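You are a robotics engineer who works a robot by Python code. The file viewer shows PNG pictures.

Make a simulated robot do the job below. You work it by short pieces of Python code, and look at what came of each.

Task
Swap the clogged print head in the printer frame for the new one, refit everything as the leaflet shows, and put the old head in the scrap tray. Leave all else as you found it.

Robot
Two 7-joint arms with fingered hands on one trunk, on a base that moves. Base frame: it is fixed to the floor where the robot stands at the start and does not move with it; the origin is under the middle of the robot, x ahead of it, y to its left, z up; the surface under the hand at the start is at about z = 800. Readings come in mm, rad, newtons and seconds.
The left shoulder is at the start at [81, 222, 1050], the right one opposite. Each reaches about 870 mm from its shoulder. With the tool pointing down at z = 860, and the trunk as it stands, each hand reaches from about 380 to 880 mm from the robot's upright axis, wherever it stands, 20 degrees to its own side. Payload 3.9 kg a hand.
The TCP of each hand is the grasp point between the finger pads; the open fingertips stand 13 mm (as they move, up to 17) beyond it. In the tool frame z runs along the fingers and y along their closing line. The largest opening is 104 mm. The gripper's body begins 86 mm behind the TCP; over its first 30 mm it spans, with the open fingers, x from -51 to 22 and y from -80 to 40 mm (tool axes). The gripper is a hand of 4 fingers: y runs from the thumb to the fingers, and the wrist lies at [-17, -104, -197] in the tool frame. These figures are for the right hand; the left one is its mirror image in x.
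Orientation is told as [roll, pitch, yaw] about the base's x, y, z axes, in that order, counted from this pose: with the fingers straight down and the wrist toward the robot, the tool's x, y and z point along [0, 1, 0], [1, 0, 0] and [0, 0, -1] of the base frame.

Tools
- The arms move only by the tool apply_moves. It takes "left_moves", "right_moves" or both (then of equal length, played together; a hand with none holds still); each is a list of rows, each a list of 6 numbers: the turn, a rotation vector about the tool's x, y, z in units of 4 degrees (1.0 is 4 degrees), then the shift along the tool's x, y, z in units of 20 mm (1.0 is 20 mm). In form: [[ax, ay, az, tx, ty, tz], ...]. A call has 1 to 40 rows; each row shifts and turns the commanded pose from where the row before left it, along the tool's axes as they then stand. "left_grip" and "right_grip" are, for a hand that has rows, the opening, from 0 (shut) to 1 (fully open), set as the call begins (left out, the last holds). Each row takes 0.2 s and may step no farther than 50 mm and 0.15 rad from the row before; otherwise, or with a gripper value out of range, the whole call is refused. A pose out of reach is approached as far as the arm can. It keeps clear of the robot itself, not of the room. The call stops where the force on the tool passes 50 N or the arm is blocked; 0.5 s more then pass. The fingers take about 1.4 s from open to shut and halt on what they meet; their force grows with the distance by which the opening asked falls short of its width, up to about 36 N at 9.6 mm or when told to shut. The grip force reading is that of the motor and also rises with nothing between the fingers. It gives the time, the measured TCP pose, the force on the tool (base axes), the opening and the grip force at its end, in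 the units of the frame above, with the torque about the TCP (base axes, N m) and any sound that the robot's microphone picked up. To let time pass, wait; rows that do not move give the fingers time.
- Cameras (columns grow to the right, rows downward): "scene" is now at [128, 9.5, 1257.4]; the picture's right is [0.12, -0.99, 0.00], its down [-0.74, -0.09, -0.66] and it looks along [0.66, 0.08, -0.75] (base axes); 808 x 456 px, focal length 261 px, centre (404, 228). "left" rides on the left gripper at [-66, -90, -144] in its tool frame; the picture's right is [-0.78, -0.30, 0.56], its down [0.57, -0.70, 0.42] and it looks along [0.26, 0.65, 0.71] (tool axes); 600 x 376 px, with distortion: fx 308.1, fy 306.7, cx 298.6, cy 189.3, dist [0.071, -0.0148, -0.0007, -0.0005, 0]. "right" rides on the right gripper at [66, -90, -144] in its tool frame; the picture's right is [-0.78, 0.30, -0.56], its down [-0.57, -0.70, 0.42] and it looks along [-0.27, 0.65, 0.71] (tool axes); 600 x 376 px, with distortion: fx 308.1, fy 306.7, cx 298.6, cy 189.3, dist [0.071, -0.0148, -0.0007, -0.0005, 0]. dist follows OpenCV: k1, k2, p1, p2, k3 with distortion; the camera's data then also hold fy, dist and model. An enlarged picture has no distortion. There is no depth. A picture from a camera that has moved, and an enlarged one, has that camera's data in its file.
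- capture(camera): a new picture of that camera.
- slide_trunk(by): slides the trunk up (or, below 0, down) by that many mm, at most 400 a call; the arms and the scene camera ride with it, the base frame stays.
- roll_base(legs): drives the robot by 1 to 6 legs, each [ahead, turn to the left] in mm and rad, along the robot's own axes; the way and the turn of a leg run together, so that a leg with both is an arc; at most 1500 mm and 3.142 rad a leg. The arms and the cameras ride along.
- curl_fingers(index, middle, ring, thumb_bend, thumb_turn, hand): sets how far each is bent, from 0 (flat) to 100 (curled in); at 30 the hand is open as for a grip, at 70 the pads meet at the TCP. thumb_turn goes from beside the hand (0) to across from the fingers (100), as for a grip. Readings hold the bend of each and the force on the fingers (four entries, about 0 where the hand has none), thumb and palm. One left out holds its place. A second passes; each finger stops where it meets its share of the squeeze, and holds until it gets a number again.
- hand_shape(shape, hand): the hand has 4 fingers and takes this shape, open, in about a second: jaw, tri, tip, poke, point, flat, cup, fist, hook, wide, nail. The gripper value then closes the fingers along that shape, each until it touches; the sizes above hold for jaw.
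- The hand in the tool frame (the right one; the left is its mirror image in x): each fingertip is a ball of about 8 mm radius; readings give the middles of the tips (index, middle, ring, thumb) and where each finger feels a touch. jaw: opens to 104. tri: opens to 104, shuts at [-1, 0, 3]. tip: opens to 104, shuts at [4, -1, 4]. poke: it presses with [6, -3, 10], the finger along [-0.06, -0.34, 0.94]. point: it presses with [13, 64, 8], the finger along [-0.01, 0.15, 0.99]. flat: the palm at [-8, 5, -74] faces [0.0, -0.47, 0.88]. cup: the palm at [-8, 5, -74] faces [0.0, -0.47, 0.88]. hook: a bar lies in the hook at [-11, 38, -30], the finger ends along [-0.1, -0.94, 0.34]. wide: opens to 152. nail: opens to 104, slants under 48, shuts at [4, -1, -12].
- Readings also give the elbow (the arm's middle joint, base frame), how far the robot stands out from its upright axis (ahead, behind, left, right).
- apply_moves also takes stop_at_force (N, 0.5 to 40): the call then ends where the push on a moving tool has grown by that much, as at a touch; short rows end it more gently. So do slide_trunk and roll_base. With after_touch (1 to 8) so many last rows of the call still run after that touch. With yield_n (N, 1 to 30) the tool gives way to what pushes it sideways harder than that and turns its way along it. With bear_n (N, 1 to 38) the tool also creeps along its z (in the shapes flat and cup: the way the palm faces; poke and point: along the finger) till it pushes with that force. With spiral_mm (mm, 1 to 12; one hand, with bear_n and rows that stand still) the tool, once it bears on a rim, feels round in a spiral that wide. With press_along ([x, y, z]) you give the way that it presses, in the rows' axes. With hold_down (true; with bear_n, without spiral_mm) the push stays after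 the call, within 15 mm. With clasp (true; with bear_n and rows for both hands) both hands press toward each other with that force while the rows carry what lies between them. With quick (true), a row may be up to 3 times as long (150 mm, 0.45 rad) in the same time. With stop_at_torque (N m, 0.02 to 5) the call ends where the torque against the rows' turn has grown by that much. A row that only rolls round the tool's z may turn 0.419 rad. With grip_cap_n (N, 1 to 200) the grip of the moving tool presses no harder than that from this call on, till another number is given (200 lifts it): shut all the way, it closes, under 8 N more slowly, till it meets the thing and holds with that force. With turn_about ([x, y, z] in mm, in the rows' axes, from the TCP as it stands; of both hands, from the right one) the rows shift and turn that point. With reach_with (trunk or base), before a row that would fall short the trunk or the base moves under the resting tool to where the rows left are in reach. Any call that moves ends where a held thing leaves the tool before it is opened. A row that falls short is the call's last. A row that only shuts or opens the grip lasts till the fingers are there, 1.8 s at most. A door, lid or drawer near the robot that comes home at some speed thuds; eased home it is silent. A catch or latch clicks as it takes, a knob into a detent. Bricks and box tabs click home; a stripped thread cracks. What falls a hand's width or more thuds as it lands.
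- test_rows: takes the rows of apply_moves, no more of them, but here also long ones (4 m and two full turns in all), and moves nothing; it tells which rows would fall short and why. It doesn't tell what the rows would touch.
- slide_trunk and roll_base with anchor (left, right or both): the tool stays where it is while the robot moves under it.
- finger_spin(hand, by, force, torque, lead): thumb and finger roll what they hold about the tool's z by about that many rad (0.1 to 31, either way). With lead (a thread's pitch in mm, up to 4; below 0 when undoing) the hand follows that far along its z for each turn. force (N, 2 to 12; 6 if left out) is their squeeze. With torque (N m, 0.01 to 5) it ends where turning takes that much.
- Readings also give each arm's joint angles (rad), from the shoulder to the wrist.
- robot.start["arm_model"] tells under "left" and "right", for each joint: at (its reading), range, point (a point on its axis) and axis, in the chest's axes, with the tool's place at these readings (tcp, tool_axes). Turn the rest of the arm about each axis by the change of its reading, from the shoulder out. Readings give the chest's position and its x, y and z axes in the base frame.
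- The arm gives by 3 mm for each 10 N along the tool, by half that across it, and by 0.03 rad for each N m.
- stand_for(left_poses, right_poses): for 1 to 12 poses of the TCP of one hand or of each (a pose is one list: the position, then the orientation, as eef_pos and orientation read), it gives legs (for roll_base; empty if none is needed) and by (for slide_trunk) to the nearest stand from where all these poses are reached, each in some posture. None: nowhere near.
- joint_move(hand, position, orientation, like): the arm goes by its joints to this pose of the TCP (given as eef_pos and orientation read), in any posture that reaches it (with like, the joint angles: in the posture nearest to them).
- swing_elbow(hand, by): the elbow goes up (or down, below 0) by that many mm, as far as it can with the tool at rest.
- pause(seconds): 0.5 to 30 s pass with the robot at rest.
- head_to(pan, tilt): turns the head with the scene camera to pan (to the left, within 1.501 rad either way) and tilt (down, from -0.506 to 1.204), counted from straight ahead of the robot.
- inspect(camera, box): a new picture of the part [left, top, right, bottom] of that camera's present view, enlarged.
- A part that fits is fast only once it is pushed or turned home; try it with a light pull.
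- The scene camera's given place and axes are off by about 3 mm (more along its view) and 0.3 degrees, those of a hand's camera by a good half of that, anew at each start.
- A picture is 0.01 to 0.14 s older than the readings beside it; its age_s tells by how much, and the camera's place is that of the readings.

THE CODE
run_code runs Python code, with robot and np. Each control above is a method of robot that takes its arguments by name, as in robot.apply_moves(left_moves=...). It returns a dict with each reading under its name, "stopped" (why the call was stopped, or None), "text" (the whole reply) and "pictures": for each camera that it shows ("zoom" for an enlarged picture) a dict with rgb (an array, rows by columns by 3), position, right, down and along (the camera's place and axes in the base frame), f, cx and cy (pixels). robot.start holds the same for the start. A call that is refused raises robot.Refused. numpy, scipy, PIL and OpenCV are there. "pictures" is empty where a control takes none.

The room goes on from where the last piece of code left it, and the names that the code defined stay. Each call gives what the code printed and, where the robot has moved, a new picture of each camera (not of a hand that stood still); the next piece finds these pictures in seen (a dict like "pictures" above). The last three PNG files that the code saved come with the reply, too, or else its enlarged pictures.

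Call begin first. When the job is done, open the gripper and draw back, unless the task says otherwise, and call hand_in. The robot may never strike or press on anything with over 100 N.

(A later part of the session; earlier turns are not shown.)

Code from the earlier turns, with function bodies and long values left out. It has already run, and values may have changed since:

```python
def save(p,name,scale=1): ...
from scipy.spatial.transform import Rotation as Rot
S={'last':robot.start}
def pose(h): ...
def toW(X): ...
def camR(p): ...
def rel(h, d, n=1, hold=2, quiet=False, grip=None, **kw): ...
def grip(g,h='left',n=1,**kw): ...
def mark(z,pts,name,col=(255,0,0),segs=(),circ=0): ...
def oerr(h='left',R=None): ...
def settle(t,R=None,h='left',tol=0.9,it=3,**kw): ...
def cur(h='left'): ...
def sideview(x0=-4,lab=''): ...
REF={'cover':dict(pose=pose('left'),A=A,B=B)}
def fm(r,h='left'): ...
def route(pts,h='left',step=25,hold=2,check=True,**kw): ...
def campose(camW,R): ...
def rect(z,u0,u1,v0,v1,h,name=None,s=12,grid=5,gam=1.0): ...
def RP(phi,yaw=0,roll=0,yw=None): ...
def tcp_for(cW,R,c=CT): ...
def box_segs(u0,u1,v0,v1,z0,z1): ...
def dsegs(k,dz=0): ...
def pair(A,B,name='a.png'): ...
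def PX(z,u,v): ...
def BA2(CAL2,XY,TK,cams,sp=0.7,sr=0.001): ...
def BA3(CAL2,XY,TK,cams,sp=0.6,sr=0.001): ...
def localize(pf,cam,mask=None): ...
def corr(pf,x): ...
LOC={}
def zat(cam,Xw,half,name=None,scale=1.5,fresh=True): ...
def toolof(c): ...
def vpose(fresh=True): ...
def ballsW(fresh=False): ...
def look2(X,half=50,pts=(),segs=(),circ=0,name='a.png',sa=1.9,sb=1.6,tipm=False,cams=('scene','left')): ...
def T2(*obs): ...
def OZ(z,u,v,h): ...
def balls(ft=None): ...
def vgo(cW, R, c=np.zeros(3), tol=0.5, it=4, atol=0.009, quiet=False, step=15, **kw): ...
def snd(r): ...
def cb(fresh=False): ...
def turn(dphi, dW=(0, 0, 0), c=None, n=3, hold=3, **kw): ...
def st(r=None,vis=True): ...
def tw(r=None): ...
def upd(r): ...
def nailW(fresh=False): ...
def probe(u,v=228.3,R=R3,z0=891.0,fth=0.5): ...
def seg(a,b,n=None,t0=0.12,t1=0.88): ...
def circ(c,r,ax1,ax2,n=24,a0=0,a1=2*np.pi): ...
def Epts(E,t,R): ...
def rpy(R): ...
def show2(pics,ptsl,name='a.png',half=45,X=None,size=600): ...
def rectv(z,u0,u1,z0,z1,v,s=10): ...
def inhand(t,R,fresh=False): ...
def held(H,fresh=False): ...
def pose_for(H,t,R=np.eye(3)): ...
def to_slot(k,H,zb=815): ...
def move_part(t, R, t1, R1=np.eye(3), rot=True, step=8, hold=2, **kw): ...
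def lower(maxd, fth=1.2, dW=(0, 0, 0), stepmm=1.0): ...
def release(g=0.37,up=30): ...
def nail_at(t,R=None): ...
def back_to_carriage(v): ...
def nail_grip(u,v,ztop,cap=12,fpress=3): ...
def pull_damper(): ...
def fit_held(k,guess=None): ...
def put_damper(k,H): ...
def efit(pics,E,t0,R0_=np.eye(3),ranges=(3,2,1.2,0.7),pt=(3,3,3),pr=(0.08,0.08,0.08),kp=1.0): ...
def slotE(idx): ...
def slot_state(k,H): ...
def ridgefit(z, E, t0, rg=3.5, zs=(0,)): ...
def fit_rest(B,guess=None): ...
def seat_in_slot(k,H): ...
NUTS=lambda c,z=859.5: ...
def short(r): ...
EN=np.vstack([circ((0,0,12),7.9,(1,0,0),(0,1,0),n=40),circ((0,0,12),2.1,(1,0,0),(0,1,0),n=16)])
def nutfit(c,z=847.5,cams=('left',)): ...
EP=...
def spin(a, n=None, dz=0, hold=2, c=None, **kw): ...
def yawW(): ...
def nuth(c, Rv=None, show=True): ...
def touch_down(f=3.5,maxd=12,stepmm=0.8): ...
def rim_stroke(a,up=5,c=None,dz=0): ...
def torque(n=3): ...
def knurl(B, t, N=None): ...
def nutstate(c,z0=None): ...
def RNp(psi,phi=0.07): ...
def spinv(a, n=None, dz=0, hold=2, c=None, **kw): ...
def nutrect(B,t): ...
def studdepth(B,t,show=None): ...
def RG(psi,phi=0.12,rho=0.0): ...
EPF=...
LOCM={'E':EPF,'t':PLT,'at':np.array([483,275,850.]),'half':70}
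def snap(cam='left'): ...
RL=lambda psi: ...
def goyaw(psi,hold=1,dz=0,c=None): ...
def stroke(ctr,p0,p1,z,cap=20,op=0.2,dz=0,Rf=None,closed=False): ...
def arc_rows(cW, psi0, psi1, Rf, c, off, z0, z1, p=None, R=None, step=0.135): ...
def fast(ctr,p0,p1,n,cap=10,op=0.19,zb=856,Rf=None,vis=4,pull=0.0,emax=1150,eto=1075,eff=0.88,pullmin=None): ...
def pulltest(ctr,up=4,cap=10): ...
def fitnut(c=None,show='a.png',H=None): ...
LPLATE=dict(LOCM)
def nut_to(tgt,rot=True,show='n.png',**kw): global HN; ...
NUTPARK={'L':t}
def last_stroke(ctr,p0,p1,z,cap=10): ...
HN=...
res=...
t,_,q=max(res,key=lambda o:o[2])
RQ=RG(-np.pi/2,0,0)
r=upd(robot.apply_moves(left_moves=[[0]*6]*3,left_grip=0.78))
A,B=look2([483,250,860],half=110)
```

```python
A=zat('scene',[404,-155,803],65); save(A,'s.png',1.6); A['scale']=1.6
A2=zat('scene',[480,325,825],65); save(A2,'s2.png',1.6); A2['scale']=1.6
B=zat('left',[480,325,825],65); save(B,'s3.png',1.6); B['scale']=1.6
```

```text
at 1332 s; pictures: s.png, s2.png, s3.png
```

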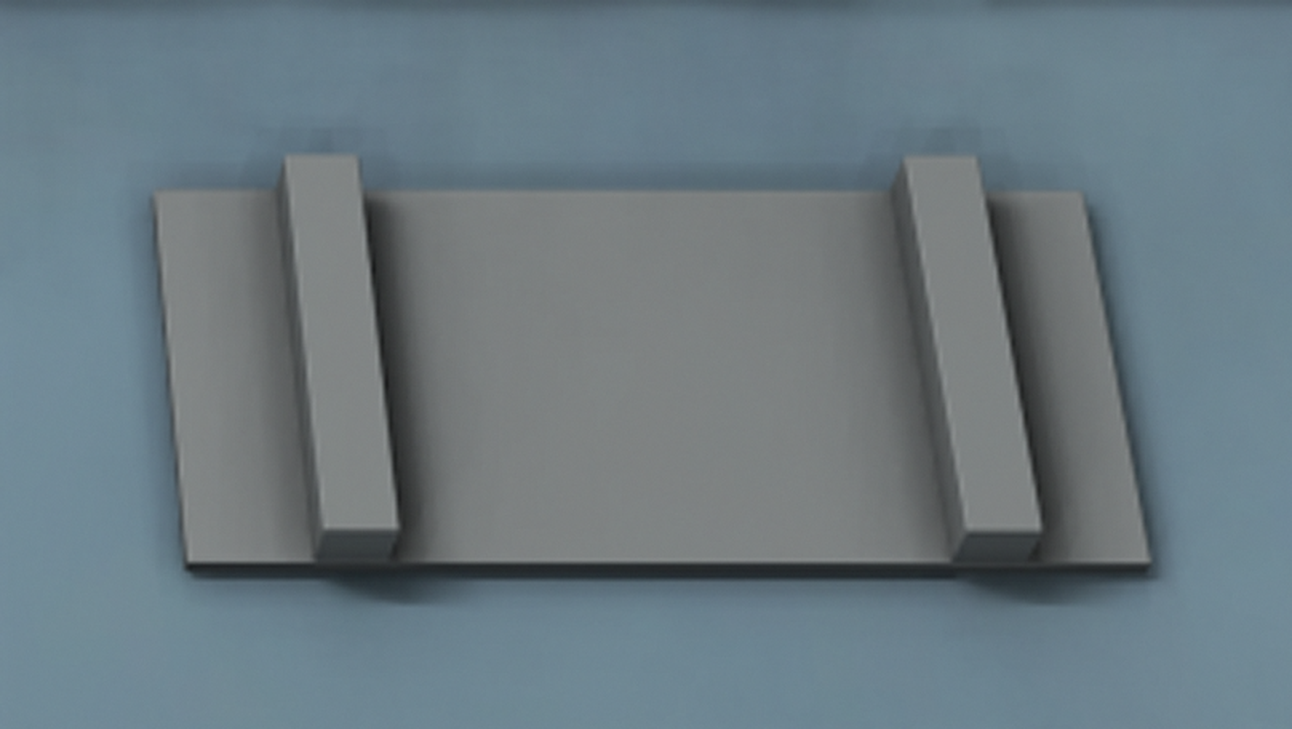

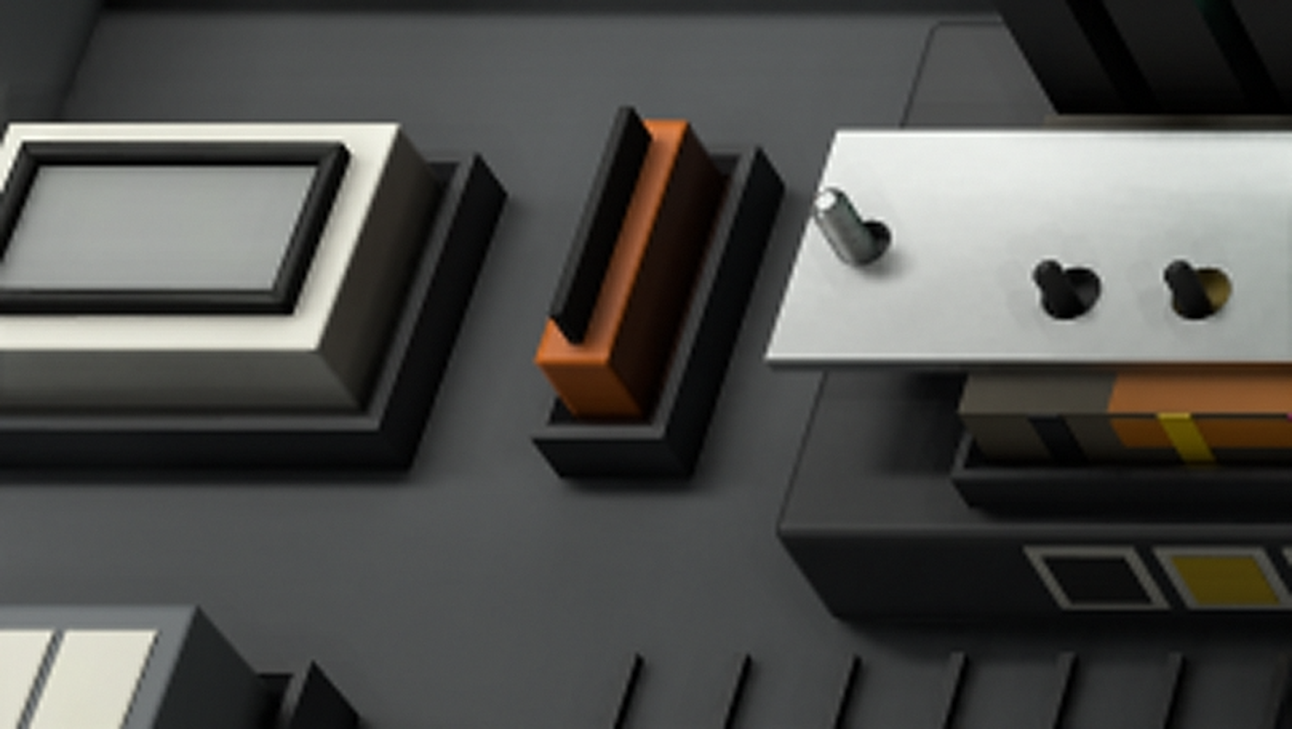

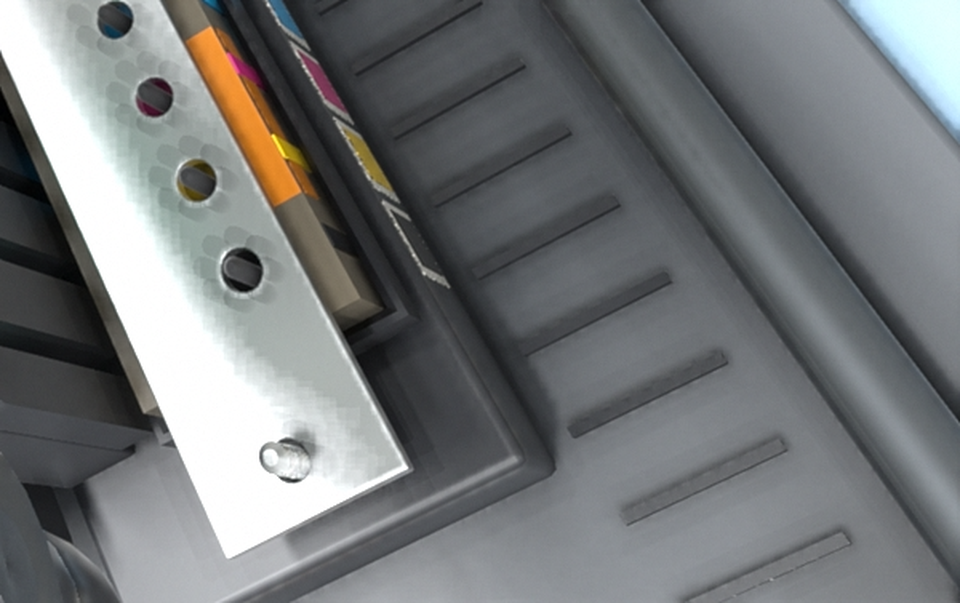

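```python
def vh(Z,pb,zb,pt):
    b=OZ(Z,*pb,zb); hs=np.arange(zb-5,zb+50,0.1); d=[np.linalg.norm(OZ(Z,*pt,h)[:2]-b[:2]) for h in hs]; return b.round(1),round(hs[int(np.argmin(d))],1)
print('base',vh(A,(1149,576),800,(1151,563)))
print('rail',vh(A,(952,562),802.5,(967,531)),vh(A,(314,562),802.5,(324,528)))
print([OZ(A,*p,809.5).round(1) for p in ((324,528),(399,528),(286,155),(358,155),(967,531),(1042,531),(904,155),(975,156))])
print([OZ(A,*p,802.5).round(1) for p in ((187,563),(1151,563),(154,191),(1084,193))])
print('wiper holder',vh(A2,(693,477),806,(664,438)),'carriage',vh(A2,(832,612),806,(779,530)))
for h in (825,830,835,840): print(h,OZ(A2,555,316,h).round(1),OZ(A2,627,108,h).round(1),OZ(A2,610,361,h).round(1),OZ(A2,536,361,h).round(1))
```

```text
base (array([ 382.1, -205.8,  800. ]), np.float64(802.9))
rail (array([ 382.6, -185. ,  802.5]), np.float64(811.0)) (array([ 382.6, -118.9,  802.5]), np.float64(811.8))
[array([ 383.5, -119.2,  809.5]), array([ 383.5, -126.9,  809.5]), array([ 423.1, -119.2,  809.5]), array([ 423.1, -126.9,  809.5]), array([ 383.2, -185.3,  809.5]), array([ 383.3, -193. ,  809.5]), array([ 423.2, -185.3,  809.5]), array([ 423.1, -192.8,  809.5])]
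[array([ 382.4, -105.7,  802.5]), array([ 382.6, -205.6,  802.5]), array([ 422.1, -105.8,  802.5]), array([ 422. , -205.7,  802.5])]
wiper holder (array([477.4, 324.9, 806. ]), np.float64(815.5)) carriage (array([461.2, 304.7, 806. ]), np.float64(825.3))
825 [487.2 336.9 825. ] [513.4 336.8 825. ] [481.8 329.1 825. ] [481.7 337.3 825. ]
830 [484.6 334.3 830. ] [510.6 334.2 830. ] [479.1 326.6 830. ] [479.1 334.7 830. ]
835 [481.9 331.8 835. ] [507.7 331.7 835. ] [476.5 324.1 835. ] [476.5 332.2 835. ]
840 [479.2 329.2 840. ] [504.8 329.1 840. ] [473.9 321.6 840. ] [473.8 329.6 840. ]
at 1332 s; pictures: none, as the robot has not moved
```

```python
RQ=RG(-np.pi/2,0.01,0)
def tipsW(fresh=False):
    p,R=vpose(fresh); return toW(p+np.array(S['last']['left_fingertips'])@R.T)
for z in (900,870,857,847.6):
    vgo([483.6,249.75,z],RQ,it=2,stop_at_force=3,step=8 if z>860 else 3); print(tipsW().round(1).tolist(),S['last']['left_finger forces'])
    if S['last']['stopped'] or np.linalg.norm(fm(S['last']))>2.5: break
A,B=look2([483,250,848],half=90)
```

```text
vgo it 2 err [-0.42 -1.11 -0.43] ang [-8. -2.  1.] n -79 F [ 0.1  0.4 -0.5]
[[471.2, 184.7, 902.0], [495.4, 182.9, 900.6], [519.7, 184.1, 904.3], [484.1, 317.3, 903.2]] [0.0, 0.0, 0.0, 0.0, 0.0, 0.0]
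vgo it 2 err [-0.49  0.13 -0.72] ang [1. 6. 1.] n -76 F [-0.8 -0.2 -0.2]
[[471.2, 183.4, 872.7], [495.4, 181.6, 871.6], [519.7, 182.9, 875.5], [484.1, 316.0, 872.9]] [0.0, 0.0, 0.1, 0.0, 0.0, 0.0]
vgo it 1 err [-0.43 -0.15  0.17] ang [-0.  6.  1.] n -70 F [ 0.8 -0.7  0.3]
[[471.2, 183.7, 858.8], [495.4, 181.9, 857.7], [519.6, 183.2, 861.5], [484.1, 316.3, 859.1]] [0.0, 0.0, 0.0, 0.1, 0.0, 0.0]
vgo it 2 err [0.36 0.14 0.25] ang [-0.  7.  2.] n -67 F [-1.4  0.5  0.6]
[[470.3, 183.5, 849.3], [494.5, 181.6, 848.2], [518.8, 182.9, 852.0], [483.3, 316.0, 849.6]] [0.0, 0.1, 0.0, 0.0, 0.0, 0.1]
  loc n 284 -67 vTCP [483.2 249.6 847.3] balls [array([471.8, 184.2, 845. ]), array([482.6, 315. , 845.4])]
at 1342 s; pictures: scene, left, a.png
```

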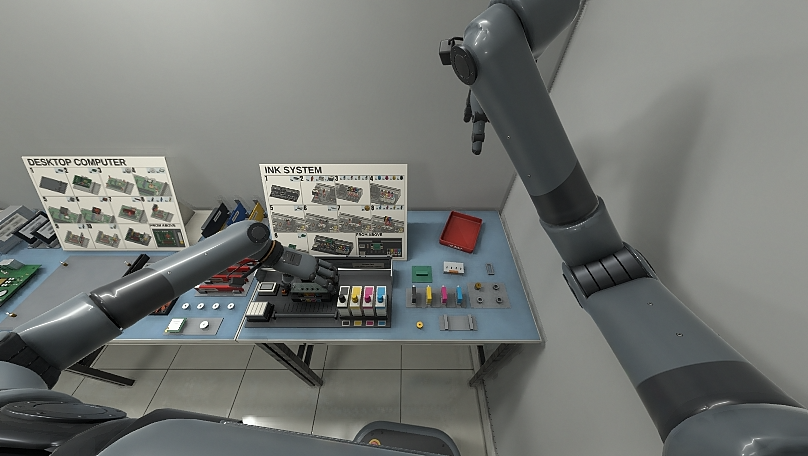

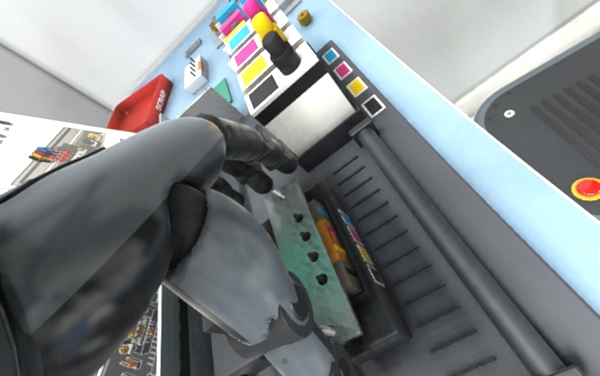

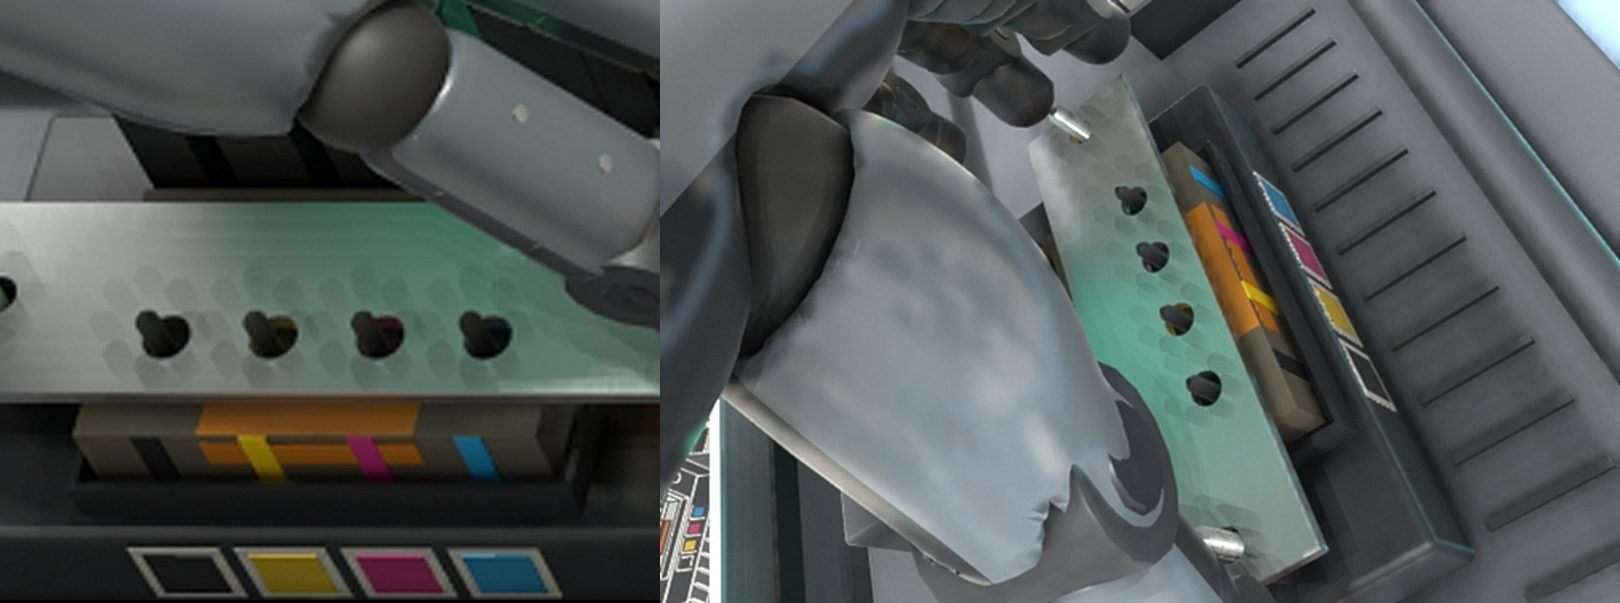

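```python
def touches(r=None,fresh=False):
    r=r or S['last']; p,R=vpose(fresh); print('   tips',tipsW().round(1).tolist()); print('   touch',[None if t is None else toW(p+R@np.array(t)).round(1).tolist() for t in r.get('left_touch',[None]*4)],r['left_finger forces'],'F',fm(r).round(1),'gap',r['left_finger_gap'])
r=grip(0.71,n=3,grip_cap_n=10); touches(r,True)
r=grip(0.66,n=4,grip_cap_n=10); touches(r,True)
B=zat('left',[483,250,848],85); save(B,'z.png',1.6)
```

```text
l t1343.2 W [484.9 250.9 847.3] o(mrad) [    9.   -10. -1571.] F [-0.2  0.1 -0.3] gap 106.7 gF 0.0   
   tips [[470.5, 188.0, 845.5], [494.1, 187.9, 844.8], [518.4, 187.3, 849.3], [483.2, 311.4, 847.5]]
   touch [None, None, None, None] [0.1, 0.0, 0.0, 0.0, 0.0, 0.0] F [ 0.1  0.  -0.2] gap 106.7
l t1344.7 W [483.  248.9 848.8] o(mrad) [    9.    -9. -1571.] F [0.3 0.9 2. ] gap 103.3 gF 5.2   
   tips [[470.6, 191.2, 846.2], [493.6, 192.0, 846.0], [516.7, 200.7, 849.2], [482.9, 308.5, 846.4]]
   touch [[471.2, 198.2, 849.9], [494.5, 197.5, 846.4], None, [483.0, 301.5, 848.7]] [4.5, 3.0, 0.0, 0.1, 8.1, 0.0] F [-0.5 -0.3  1.6] gap 103.3
at 1345 s; pictures: scene, left, z.png
```

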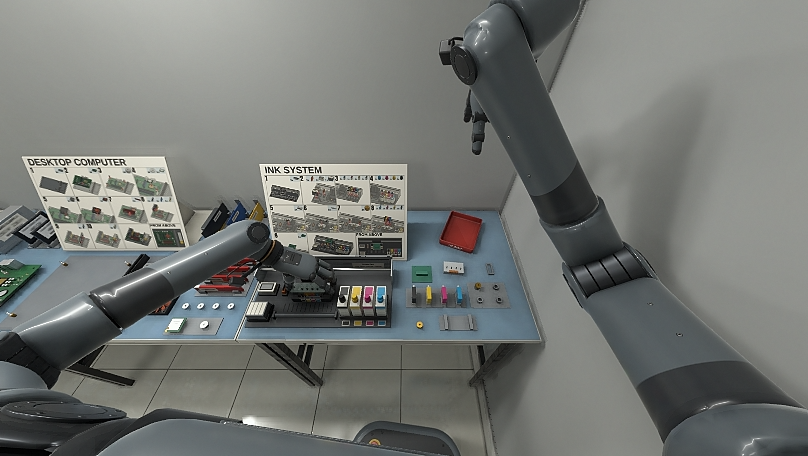

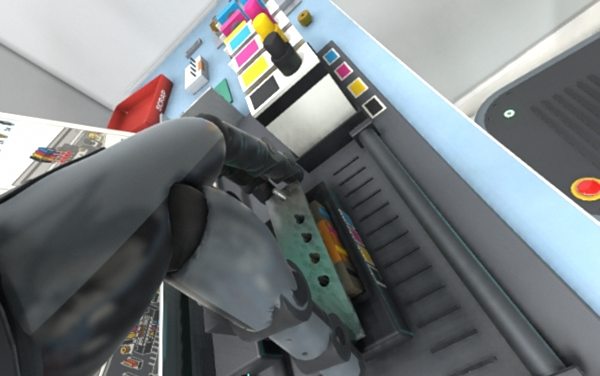

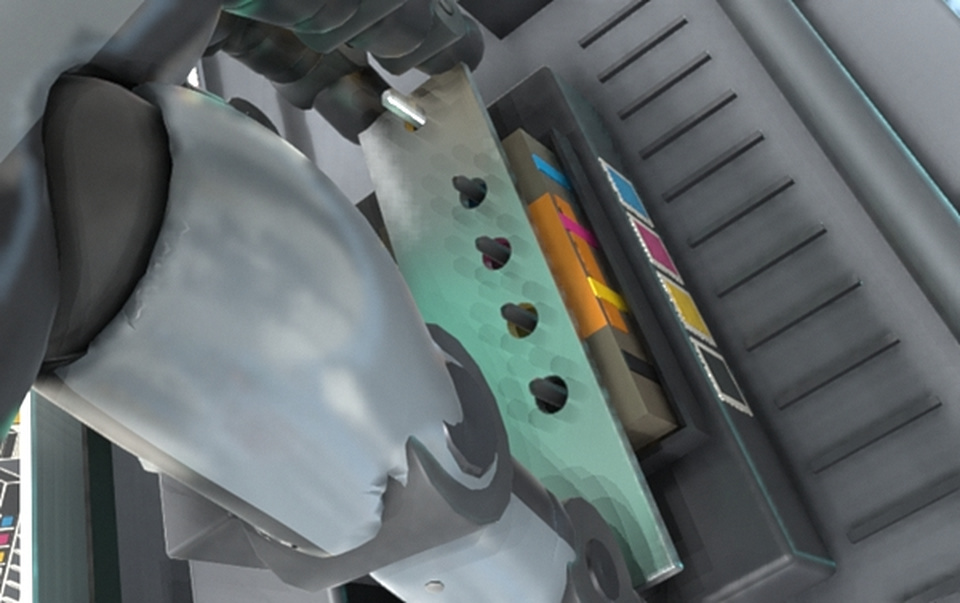

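```python
REF['plate_grip']=(vpose(False),cur(),pose('left')[1]); HP=inhand(LPLATE['t'],np.eye(3)); print(LPLATE['t'])
LOCM['E']=None
for i in range(10):
    r=rel('left',[0,0,1.5],hold=2,quiet=True); print(cur().round(1),fm(r).round(1),r['left_finger_gap'],r['left_finger forces'][:5],r['stopped'],snd(r))
    if fm(r)[2]<-3 or r['stopped']: break
A,B=look2([483,250,858],half=85)
```

```text
[482.85 249.75 847.6 ]
[483.9 249.6 848.7] [-0.2  0.3  1.6] 101.6 [5.0, 3.9, 0.0, 0.0, 9.7] None []
[483.7 250.3 852.1] [-0.3  0.2  0.3] 99.1 [6.6, 3.6, 0.0, 0.1, 9.6] None []
[484.2 250.6 852.8] [-0.3 -0.2  0.5] 103.1 [2.3, 2.9, 0.1, 0.0, 4.9] None []
[484.8 249.1 855.3] [-0.7 -0.8  1.7] 98.5 [1.8, 1.9, 0.0, 0.1, 3.4] None []
[483.  249.1 856.9] [-0.4 -0.5  2.1] 97.6 [1.4, 1.8, 0.1, 0.0, 3.6] None []
[483.5 249.6 857.1] [-0.4 -1.5  1.7] 97.2 [3.3, 1.1, 0.0, 0.0, 2.7] None []
[483.9 248.2 857.6] [-0.4 -2.7 -0.1] 97.2 [2.9, 1.1, 0.0, 0.0, 1.4] None []
[482.9 249.2 860.1] [ 0.3 -2.3  0.3] 98.3 [0.1, 0.0, 0.1, 0.0, 0.1] stopped in row 3 (left hand): the held thing left the tool; the commanded pose is now the measured one []
  loc n 297 0 vTCP [483.3 248.9 860.6] balls [array([473. , 193.9, 852.8]), array([481.9, 306.6, 854.2])]
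at 1353 s; pictures: scene, left, a.png
```

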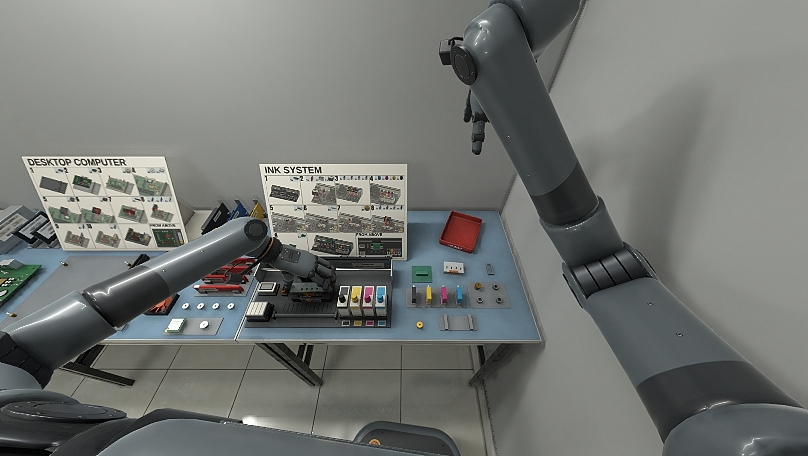

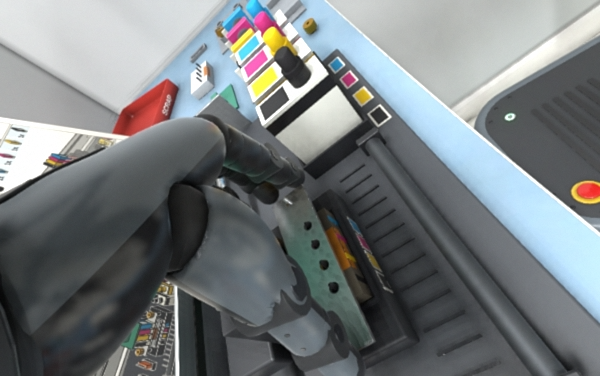

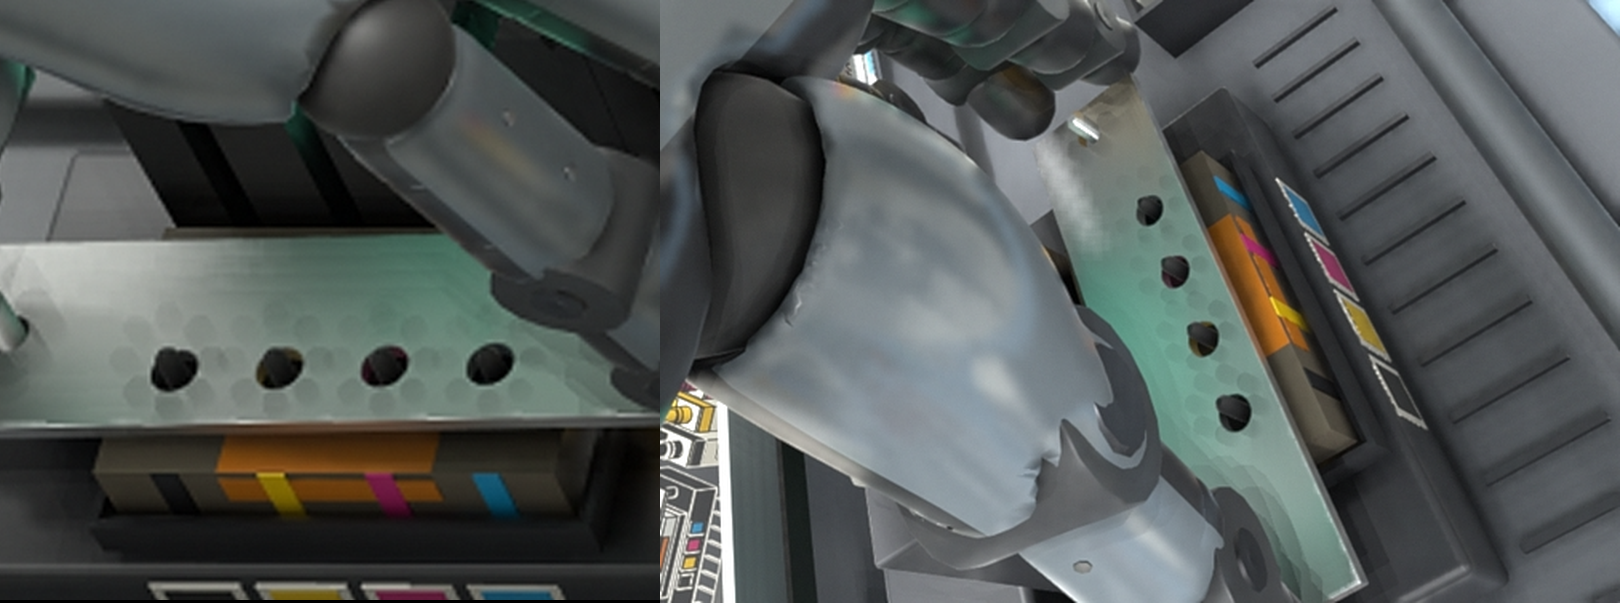

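```python
print(EPF.shape,EP.shape); touches(None,True)
A=zat('scene',[483,250,850],70); B=zat('left',[483,250,850],85)
def fitplate(pics,t0,R0s=(np.eye(3),),dzs=(0,),pt=(2,2,3),pr=(.1,.1,.03)):
    res=[efit(pics,EPF,np.array(t0)+[0,0,dz],R_,pt=pt,pr=pr,ranges=(3,2,1.2,0.7)) for R_ in R0s for dz in dzs]
    t,R,q=max(res,key=lambda o:o[2]); print('  plate',t.round(1),rpy(R),'q %.2f'%q,'ends z',(t+R@[0,52,0])[2].round(1),(t+R@[0,-52,0])[2].round(1)); return t,R,q
t,R,q=fitplate([A,B],LPLATE['t'],[Rot.from_rotvec([a,b,0]).as_matrix() for a in (0,-0.04,-0.08) for b in (-0.1,0,0.1)],dzs=(0,2,4))
show2([A,B],[Epts(EPF,t,R)]*2,X=t,half=62,size=750)
```

```text
(168, 6) (142, 6)
   tips [[471.5, 193.1, 857.1], [494.4, 190.1, 857.5], [518.3, 191.4, 860.3], [482.7, 307.7, 858.4]]
   touch [None, None, None, None] [0.1, 0.0, 0.1, 0.0, 0.1, 0.0] F [ 0.3 -2.3  0.3] gap 98.3
  plate [483.2 250.5 850.9] [-42. -89. -13.] q 0.59 ends z 848.7 853.1
at 1353 s; pictures: a.png
```

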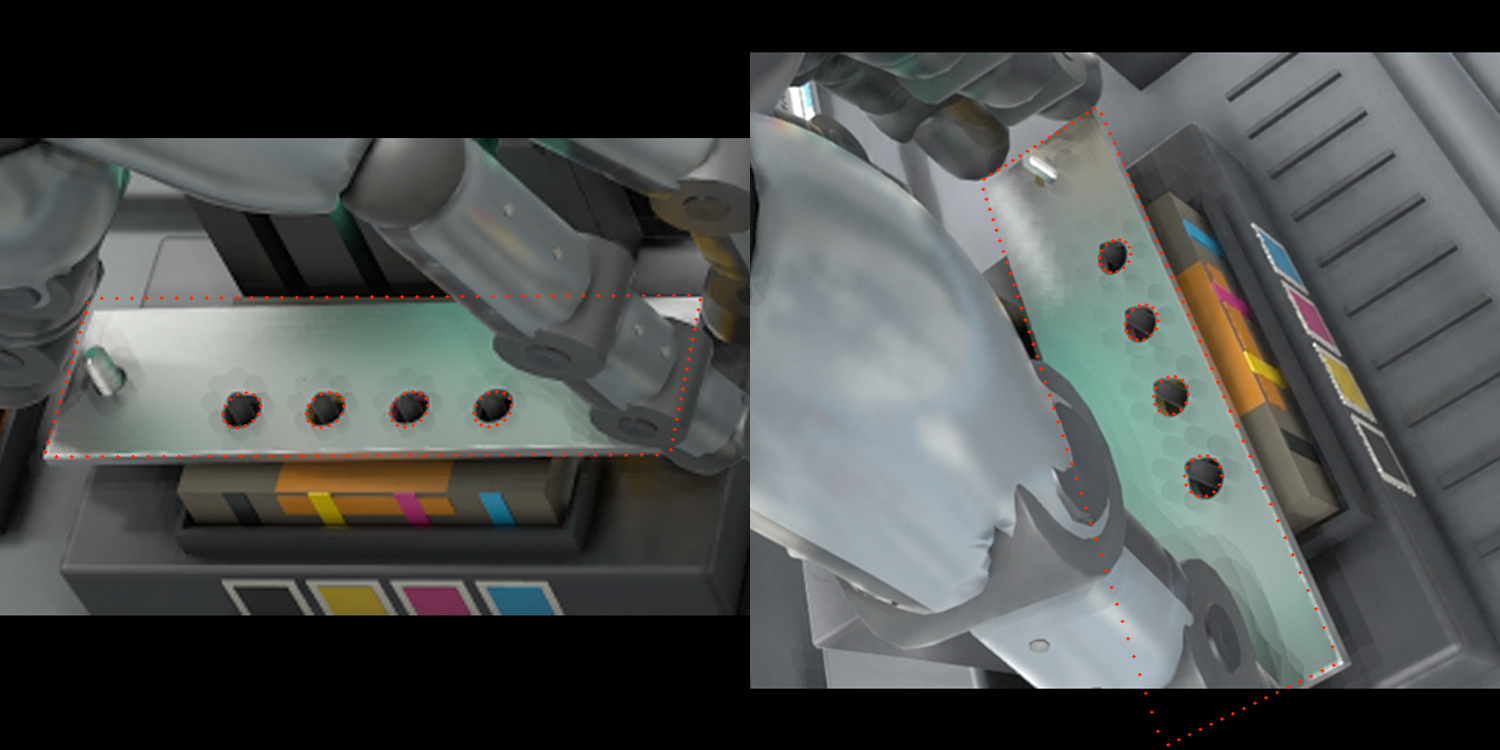

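```python
r=upd(robot.pause(seconds=0.5)); touches(r,True)
r=grip(0.78,n=4); touches(r,True); print(snd(r))
A=zat('scene',[483,250,850],70); B=zat('left',[483,250,850],85)
t,R,q=fitplate([A,B],LPLATE['t'],[Rot.from_rotvec([a,b,0]).as_matrix() for a in (0,-0.04) for b in (-0.1,0,0.1)],dzs=(0,2,4))
show2([A,B],[Epts(EPF,t,R)]*2,X=t,half=62,size=750)
```

```text
tips [[471.6, 194.3, 856.9], [494.7, 190.5, 857.8], [518.3, 191.2, 860.6], [482.8, 307.5, 858.6]]
   touch [None, None, None, None] [0.1, 0.0, 0.0, 0.0, 0.1, 0.0] F [0.2 0.2 0.3] gap 97.1
l t1355.0 W [483.1 248.8 860.3] o(mrad) [    7.   -11. -1571.] F [-0.3  0.1 -0.4] gap 114.2 gF 0.1   
   tips [[470.0, 184.5, 859.6], [494.8, 181.3, 862.0], [519.2, 180.6, 864.8], [483.7, 315.7, 863.0]]
   touch [None, None, None, None] [0.0, 0.1, 0.0, 0.0, 0.0, 0.0] F [-0.  -0.1  0. ] gap 114.2
[]
  plate [483.  250.2 848.7] [-5. -5. -6.] q 0.82 ends z 848.5 849.0
at 1355 s; pictures: scene, left, a.png
```

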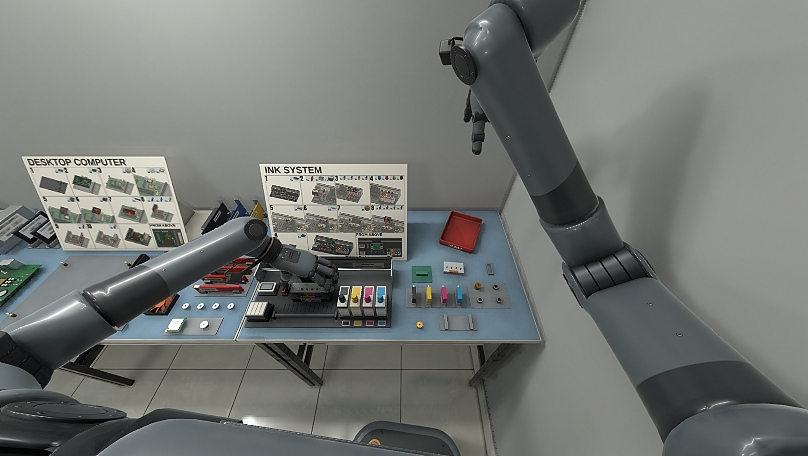

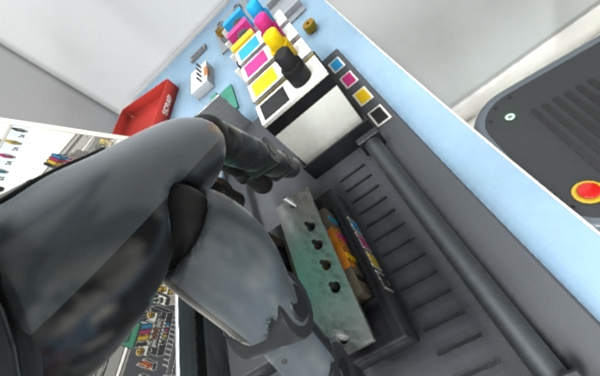

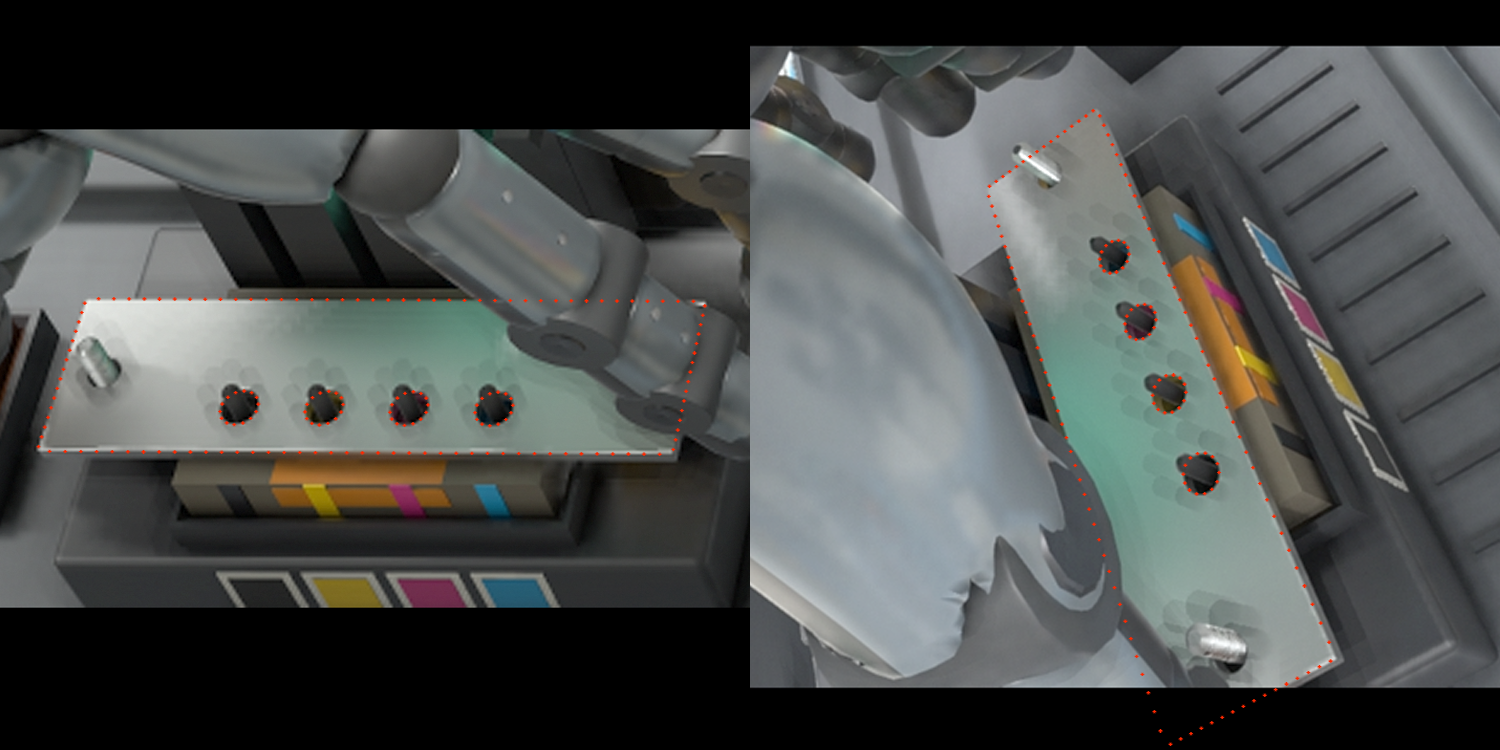

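```python
rel('left',[0,0,70],n=6,hold=1)
LOCM.update(LPLATE); LOCM['t']=np.array([482.85,249.9,847.6])
route([([478,292,935],RG(-0.7,0.035,0)),([480,294,925],RG(0.2,0.035,0))],step=20)
for sh in ('nail','tip'):
    r=upd(robot.hand_shape(shape=sh,hand='left')); print(sh,r['left_finger_gap'],r['left_fingertips'])
    for g in (0.45,0.36,0.27,0.2):
        r=upd(robot.apply_moves(left_moves=[[0]*6]*3,left_grip=g)); print(g,r['left_finger_gap'],r['left_fingertips'][0],r['left_fingertips'][3],r['left_bend'])
        if g==0.27: B=zat('left',cur(),45); save(B,sh+'.png',1.2)
r=grip(0.37,n=2)
```

```text
l t1356.6 W [483.  248.6 929. ] o(mrad) [    8.    -9. -1571.] F [ 0.9 -0.  -0.9] gap 114.2 gF 0.0   
l t1360.2 W [481.4 295.7 925.3] o(mrad) [  1. -34. 201.] F [ 0.  -0.8 -0.2] gap 114.2 gF 0.0   
  elbow [9.2, 461.8, 1133.0] [-0.37, 0.988, -0.23, 2.276, 0.187, -1.112, 1.063]
nail 98.8 [[-11.7, 59.2, 2.9], [10.2, -2.6, -42.9], [29.7, -7.2, -48.7], [0.9, -59.9, 0.9]]
0.45 46.4 [-9.8, 30.0, -12.4] [0.1, -31.8, -13.0] [61.0, 93.0, 95.0, 40.0, 100.0]
0.36 36.8 [-10.1, 25.4, -11.0] [0.4, -27.2, -13.0] [67.0, 93.0, 95.0, 46.0, 100.0]
0.27 27.9 [-9.0, 21.2, -12.3] [-1.2, -21.9, -13.1] [71.0, 93.0, 95.0, 50.0, 100.0]
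0.2 20.3 [-9.7, 17.0, -11.9] [-0.8, -18.8, -13.3] [72.0, 93.0, 95.0, 50.0, 100.0]
tip 89.6 [[-12.4, 54.0, 3.9], [10.6, -2.9, -45.7], [29.6, -7.2, -54.0], [0.6, -56.7, 0.6]]
0.45 46.0 [-10.5, 29.9, 3.0] [0.6, -32.1, 3.1] [52.0, 93.0, 95.0, 53.0, 100.0]
0.36 37.5 [-8.7, 25.1, 4.3] [0.0, -27.4, 2.8] [57.0, 93.0, 95.0, 56.0, 100.0]
0.27 26.1 [-8.4, 20.4, 5.0] [0.4, -22.7, 2.7] [59.0, 93.0, 95.0, 60.0, 100.0]
0.2 19.9 [-7.8, 16.8, 4.0] [0.0, -19.0, 3.4] [62.0, 93.0, 95.0, 62.0, 100.0]
l t1374.0 W [481.2 295.9 925.2] o(mrad) [  0. -34. 197.] F [ 0.7  0.4 -0.1] gap 36.7 gF 0.1
at 1374 s; pictures: scene, left, nail.png, tip.png
```

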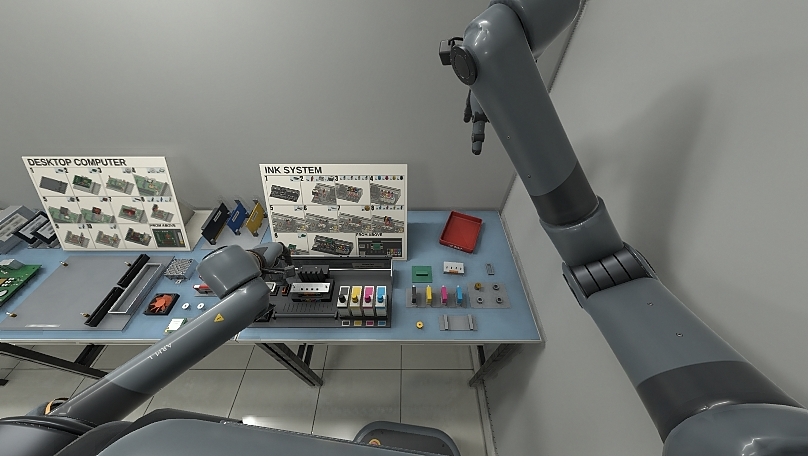

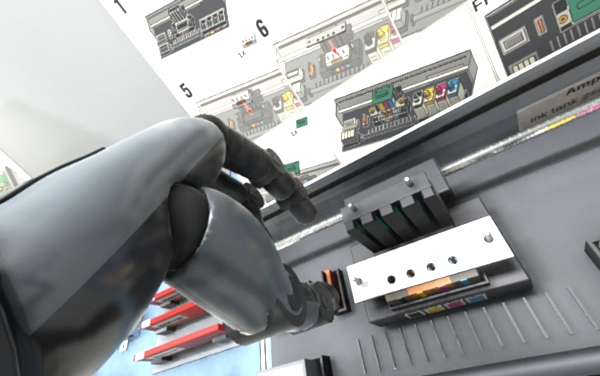

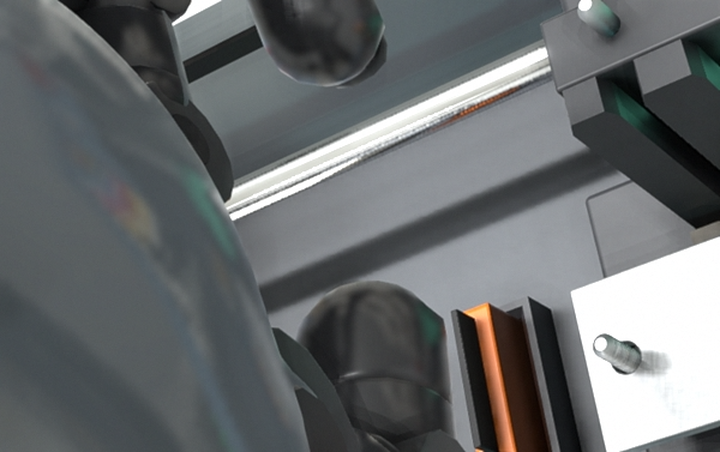

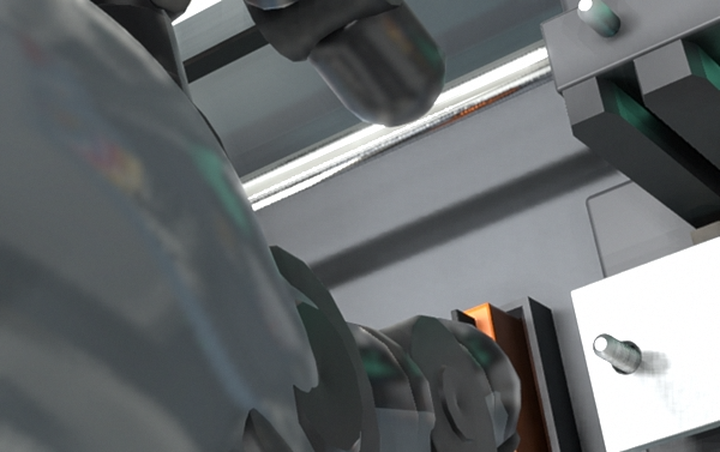

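```python
cP=np.array([-4,-1.1,3.8]); RPL=RG(0.2,0.045,0)
for z in (890,865,853,846.2):
    vgo([482.85,292.8,z],RPL,c=cP,it=2,stop_at_force=3,step=8 if z>860 else 3); print(tipsW()[[0,3]].round(1).tolist(),S['last']['left_finger forces'])
    if S['last']['stopped'] or np.linalg.norm(fm(S['last']))>2.5: break
else:
    r=grip(0.29,n=2,grip_cap_n=15); touches(r,True)
    r=grip(0.18,n=3,grip_cap_n=15); touches(r,True)
B=zat('left',[483,285,848],50); save(B,'z.png',1.6)
```

```text
vgo it 2 err [ 0.57 -0.69 -0.25] ang [ 2. -2. -4.] n 174 F [-0.5 -1.1  0.4]
[[509.5, 294.6, 890.2], [454.8, 292.2, 889.7]] [0.0, 0.0, 0.0, 0.0, 0.0, 0.0]
vgo it 2 err [-0.81 -0.19  0.19] ang [ 3. -1. -4.] n 104 F [-0.   0.7  0.1]
[[510.9, 294.1, 864.8], [456.2, 291.7, 864.2]] [0.0, 0.0, 0.0, 0.0, 0.1, 0.0]
vgo it 2 err [ 0.44 -0.02 -0.14] ang [ 2. -3. -4.] n 96 F [-1.1  0.4  0.5]
[[509.7, 294.0, 853.1], [454.9, 291.5, 852.6]] [0.0, 0.0, 0.0, 0.0, 0.0, 0.0]
vgo it 2 err [-0.26 -0.07  0.42] ang [ 2. -2. -5.] n 70 F [ 0.7 -0.2 -0.9]
[[510.8, 293.8, 846.9], [455.6, 291.5, 845.2]] [0.0, 0.0, 0.0, 0.0, 0.0, 0.1]
l t1384.7 W [482.4 295.7 849.4] o(mrad) [  0. -41. 205.] F [-0.   0.8 -0.1] gap 32.8 gF 0.1   
   tips [[507.9, 292.9, 847.2], [476.4, 306.5, 895.1], [468.0, 324.2, 903.2], [459.1, 291.9, 844.8]]
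   touch [None, None, None, None] [0.0, 0.0, 0.0, 0.0, 0.1, 0.0] F [-0. -0. -0.] gap 32.8
l t1386.2 W [483.1 296.  851.1] o(mrad) [ -1. -44. 205.] F [-1.5 -2.2  2.7] gap 14.5 gF 4.5   
   tips [[489.2, 290.7, 849.4], [474.9, 305.2, 905.0], [467.5, 323.3, 911.9], [473.9, 294.1, 850.2]]
   touch [[486.5, 293.4, 846.5], None, None, [480.0, 295.4, 847.1]] [2.8, 0.0, 0.1, 0.0, 3.2, 0.0] F [-0.7 -0.7  1.1] gap 14.5
at 1386 s; pictures: scene, left, z.png
```

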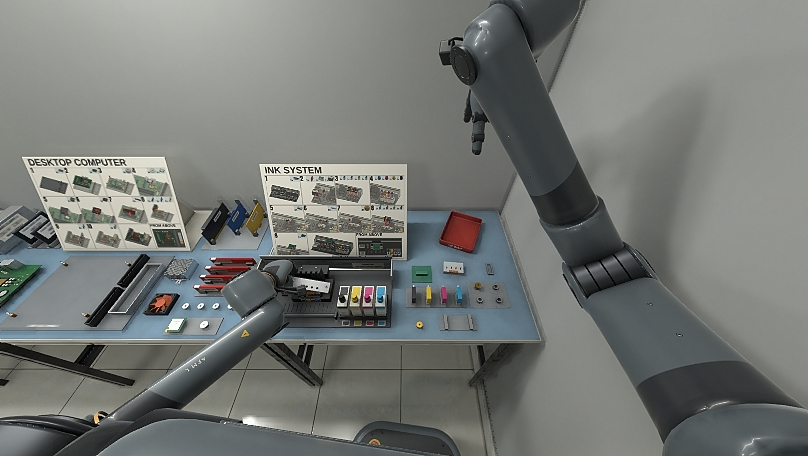

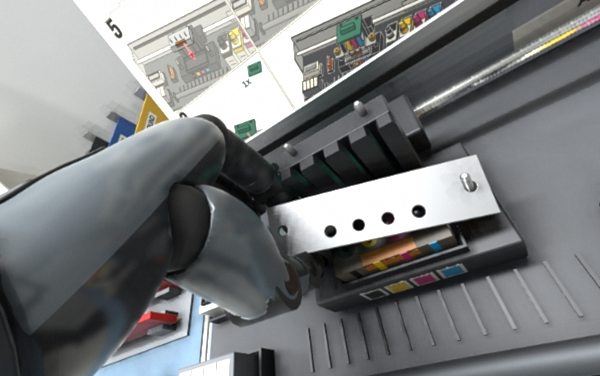

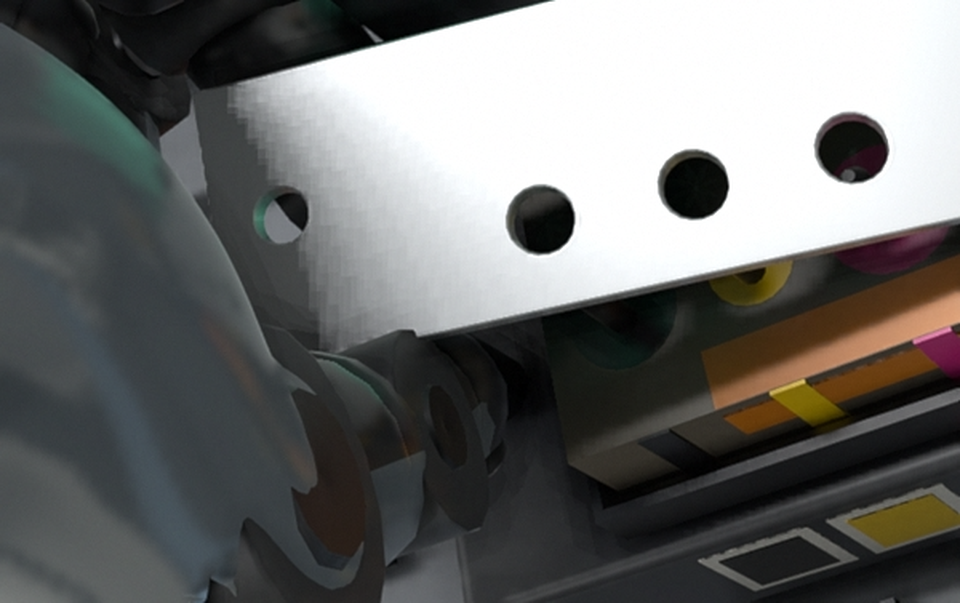

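```python
LOCM['E']=None
r=upd(robot.pause(seconds=1.0)); touches(r,True); print(LOC['left']['n'])
A=zat('scene',[483,255,855],75); B=zat('left',[483,255,858],85)
t,R,q=fitplate([A,B],LPLATE['t'],[Rot.from_rotvec([a,b,0]).as_matrix() for a in (0.15,0.2,0.25) for b in (-0.1,0,0.1)],dzs=(6,9,12))
show2([A,B],[Epts(EPF,t,R)]*2,X=t,half=70,size=800)
```

```text
tips [[499.4, 292.9, 846.5], [474.7, 306.6, 898.1], [468.4, 324.9, 906.6], [467.9, 294.4, 847.2]]
   touch [None, None, None, None] [0.2, 0.0, 0.1, 0.0, 0.2, 0.1] F [-0.2 -0.2  0.3] gap 17.0
72
  plate [483.4 248.6 855.5] [152.  72.  -6.] q 0.86 ends z 863.4 847.6
at 1387 s; pictures: scene, a.png
```

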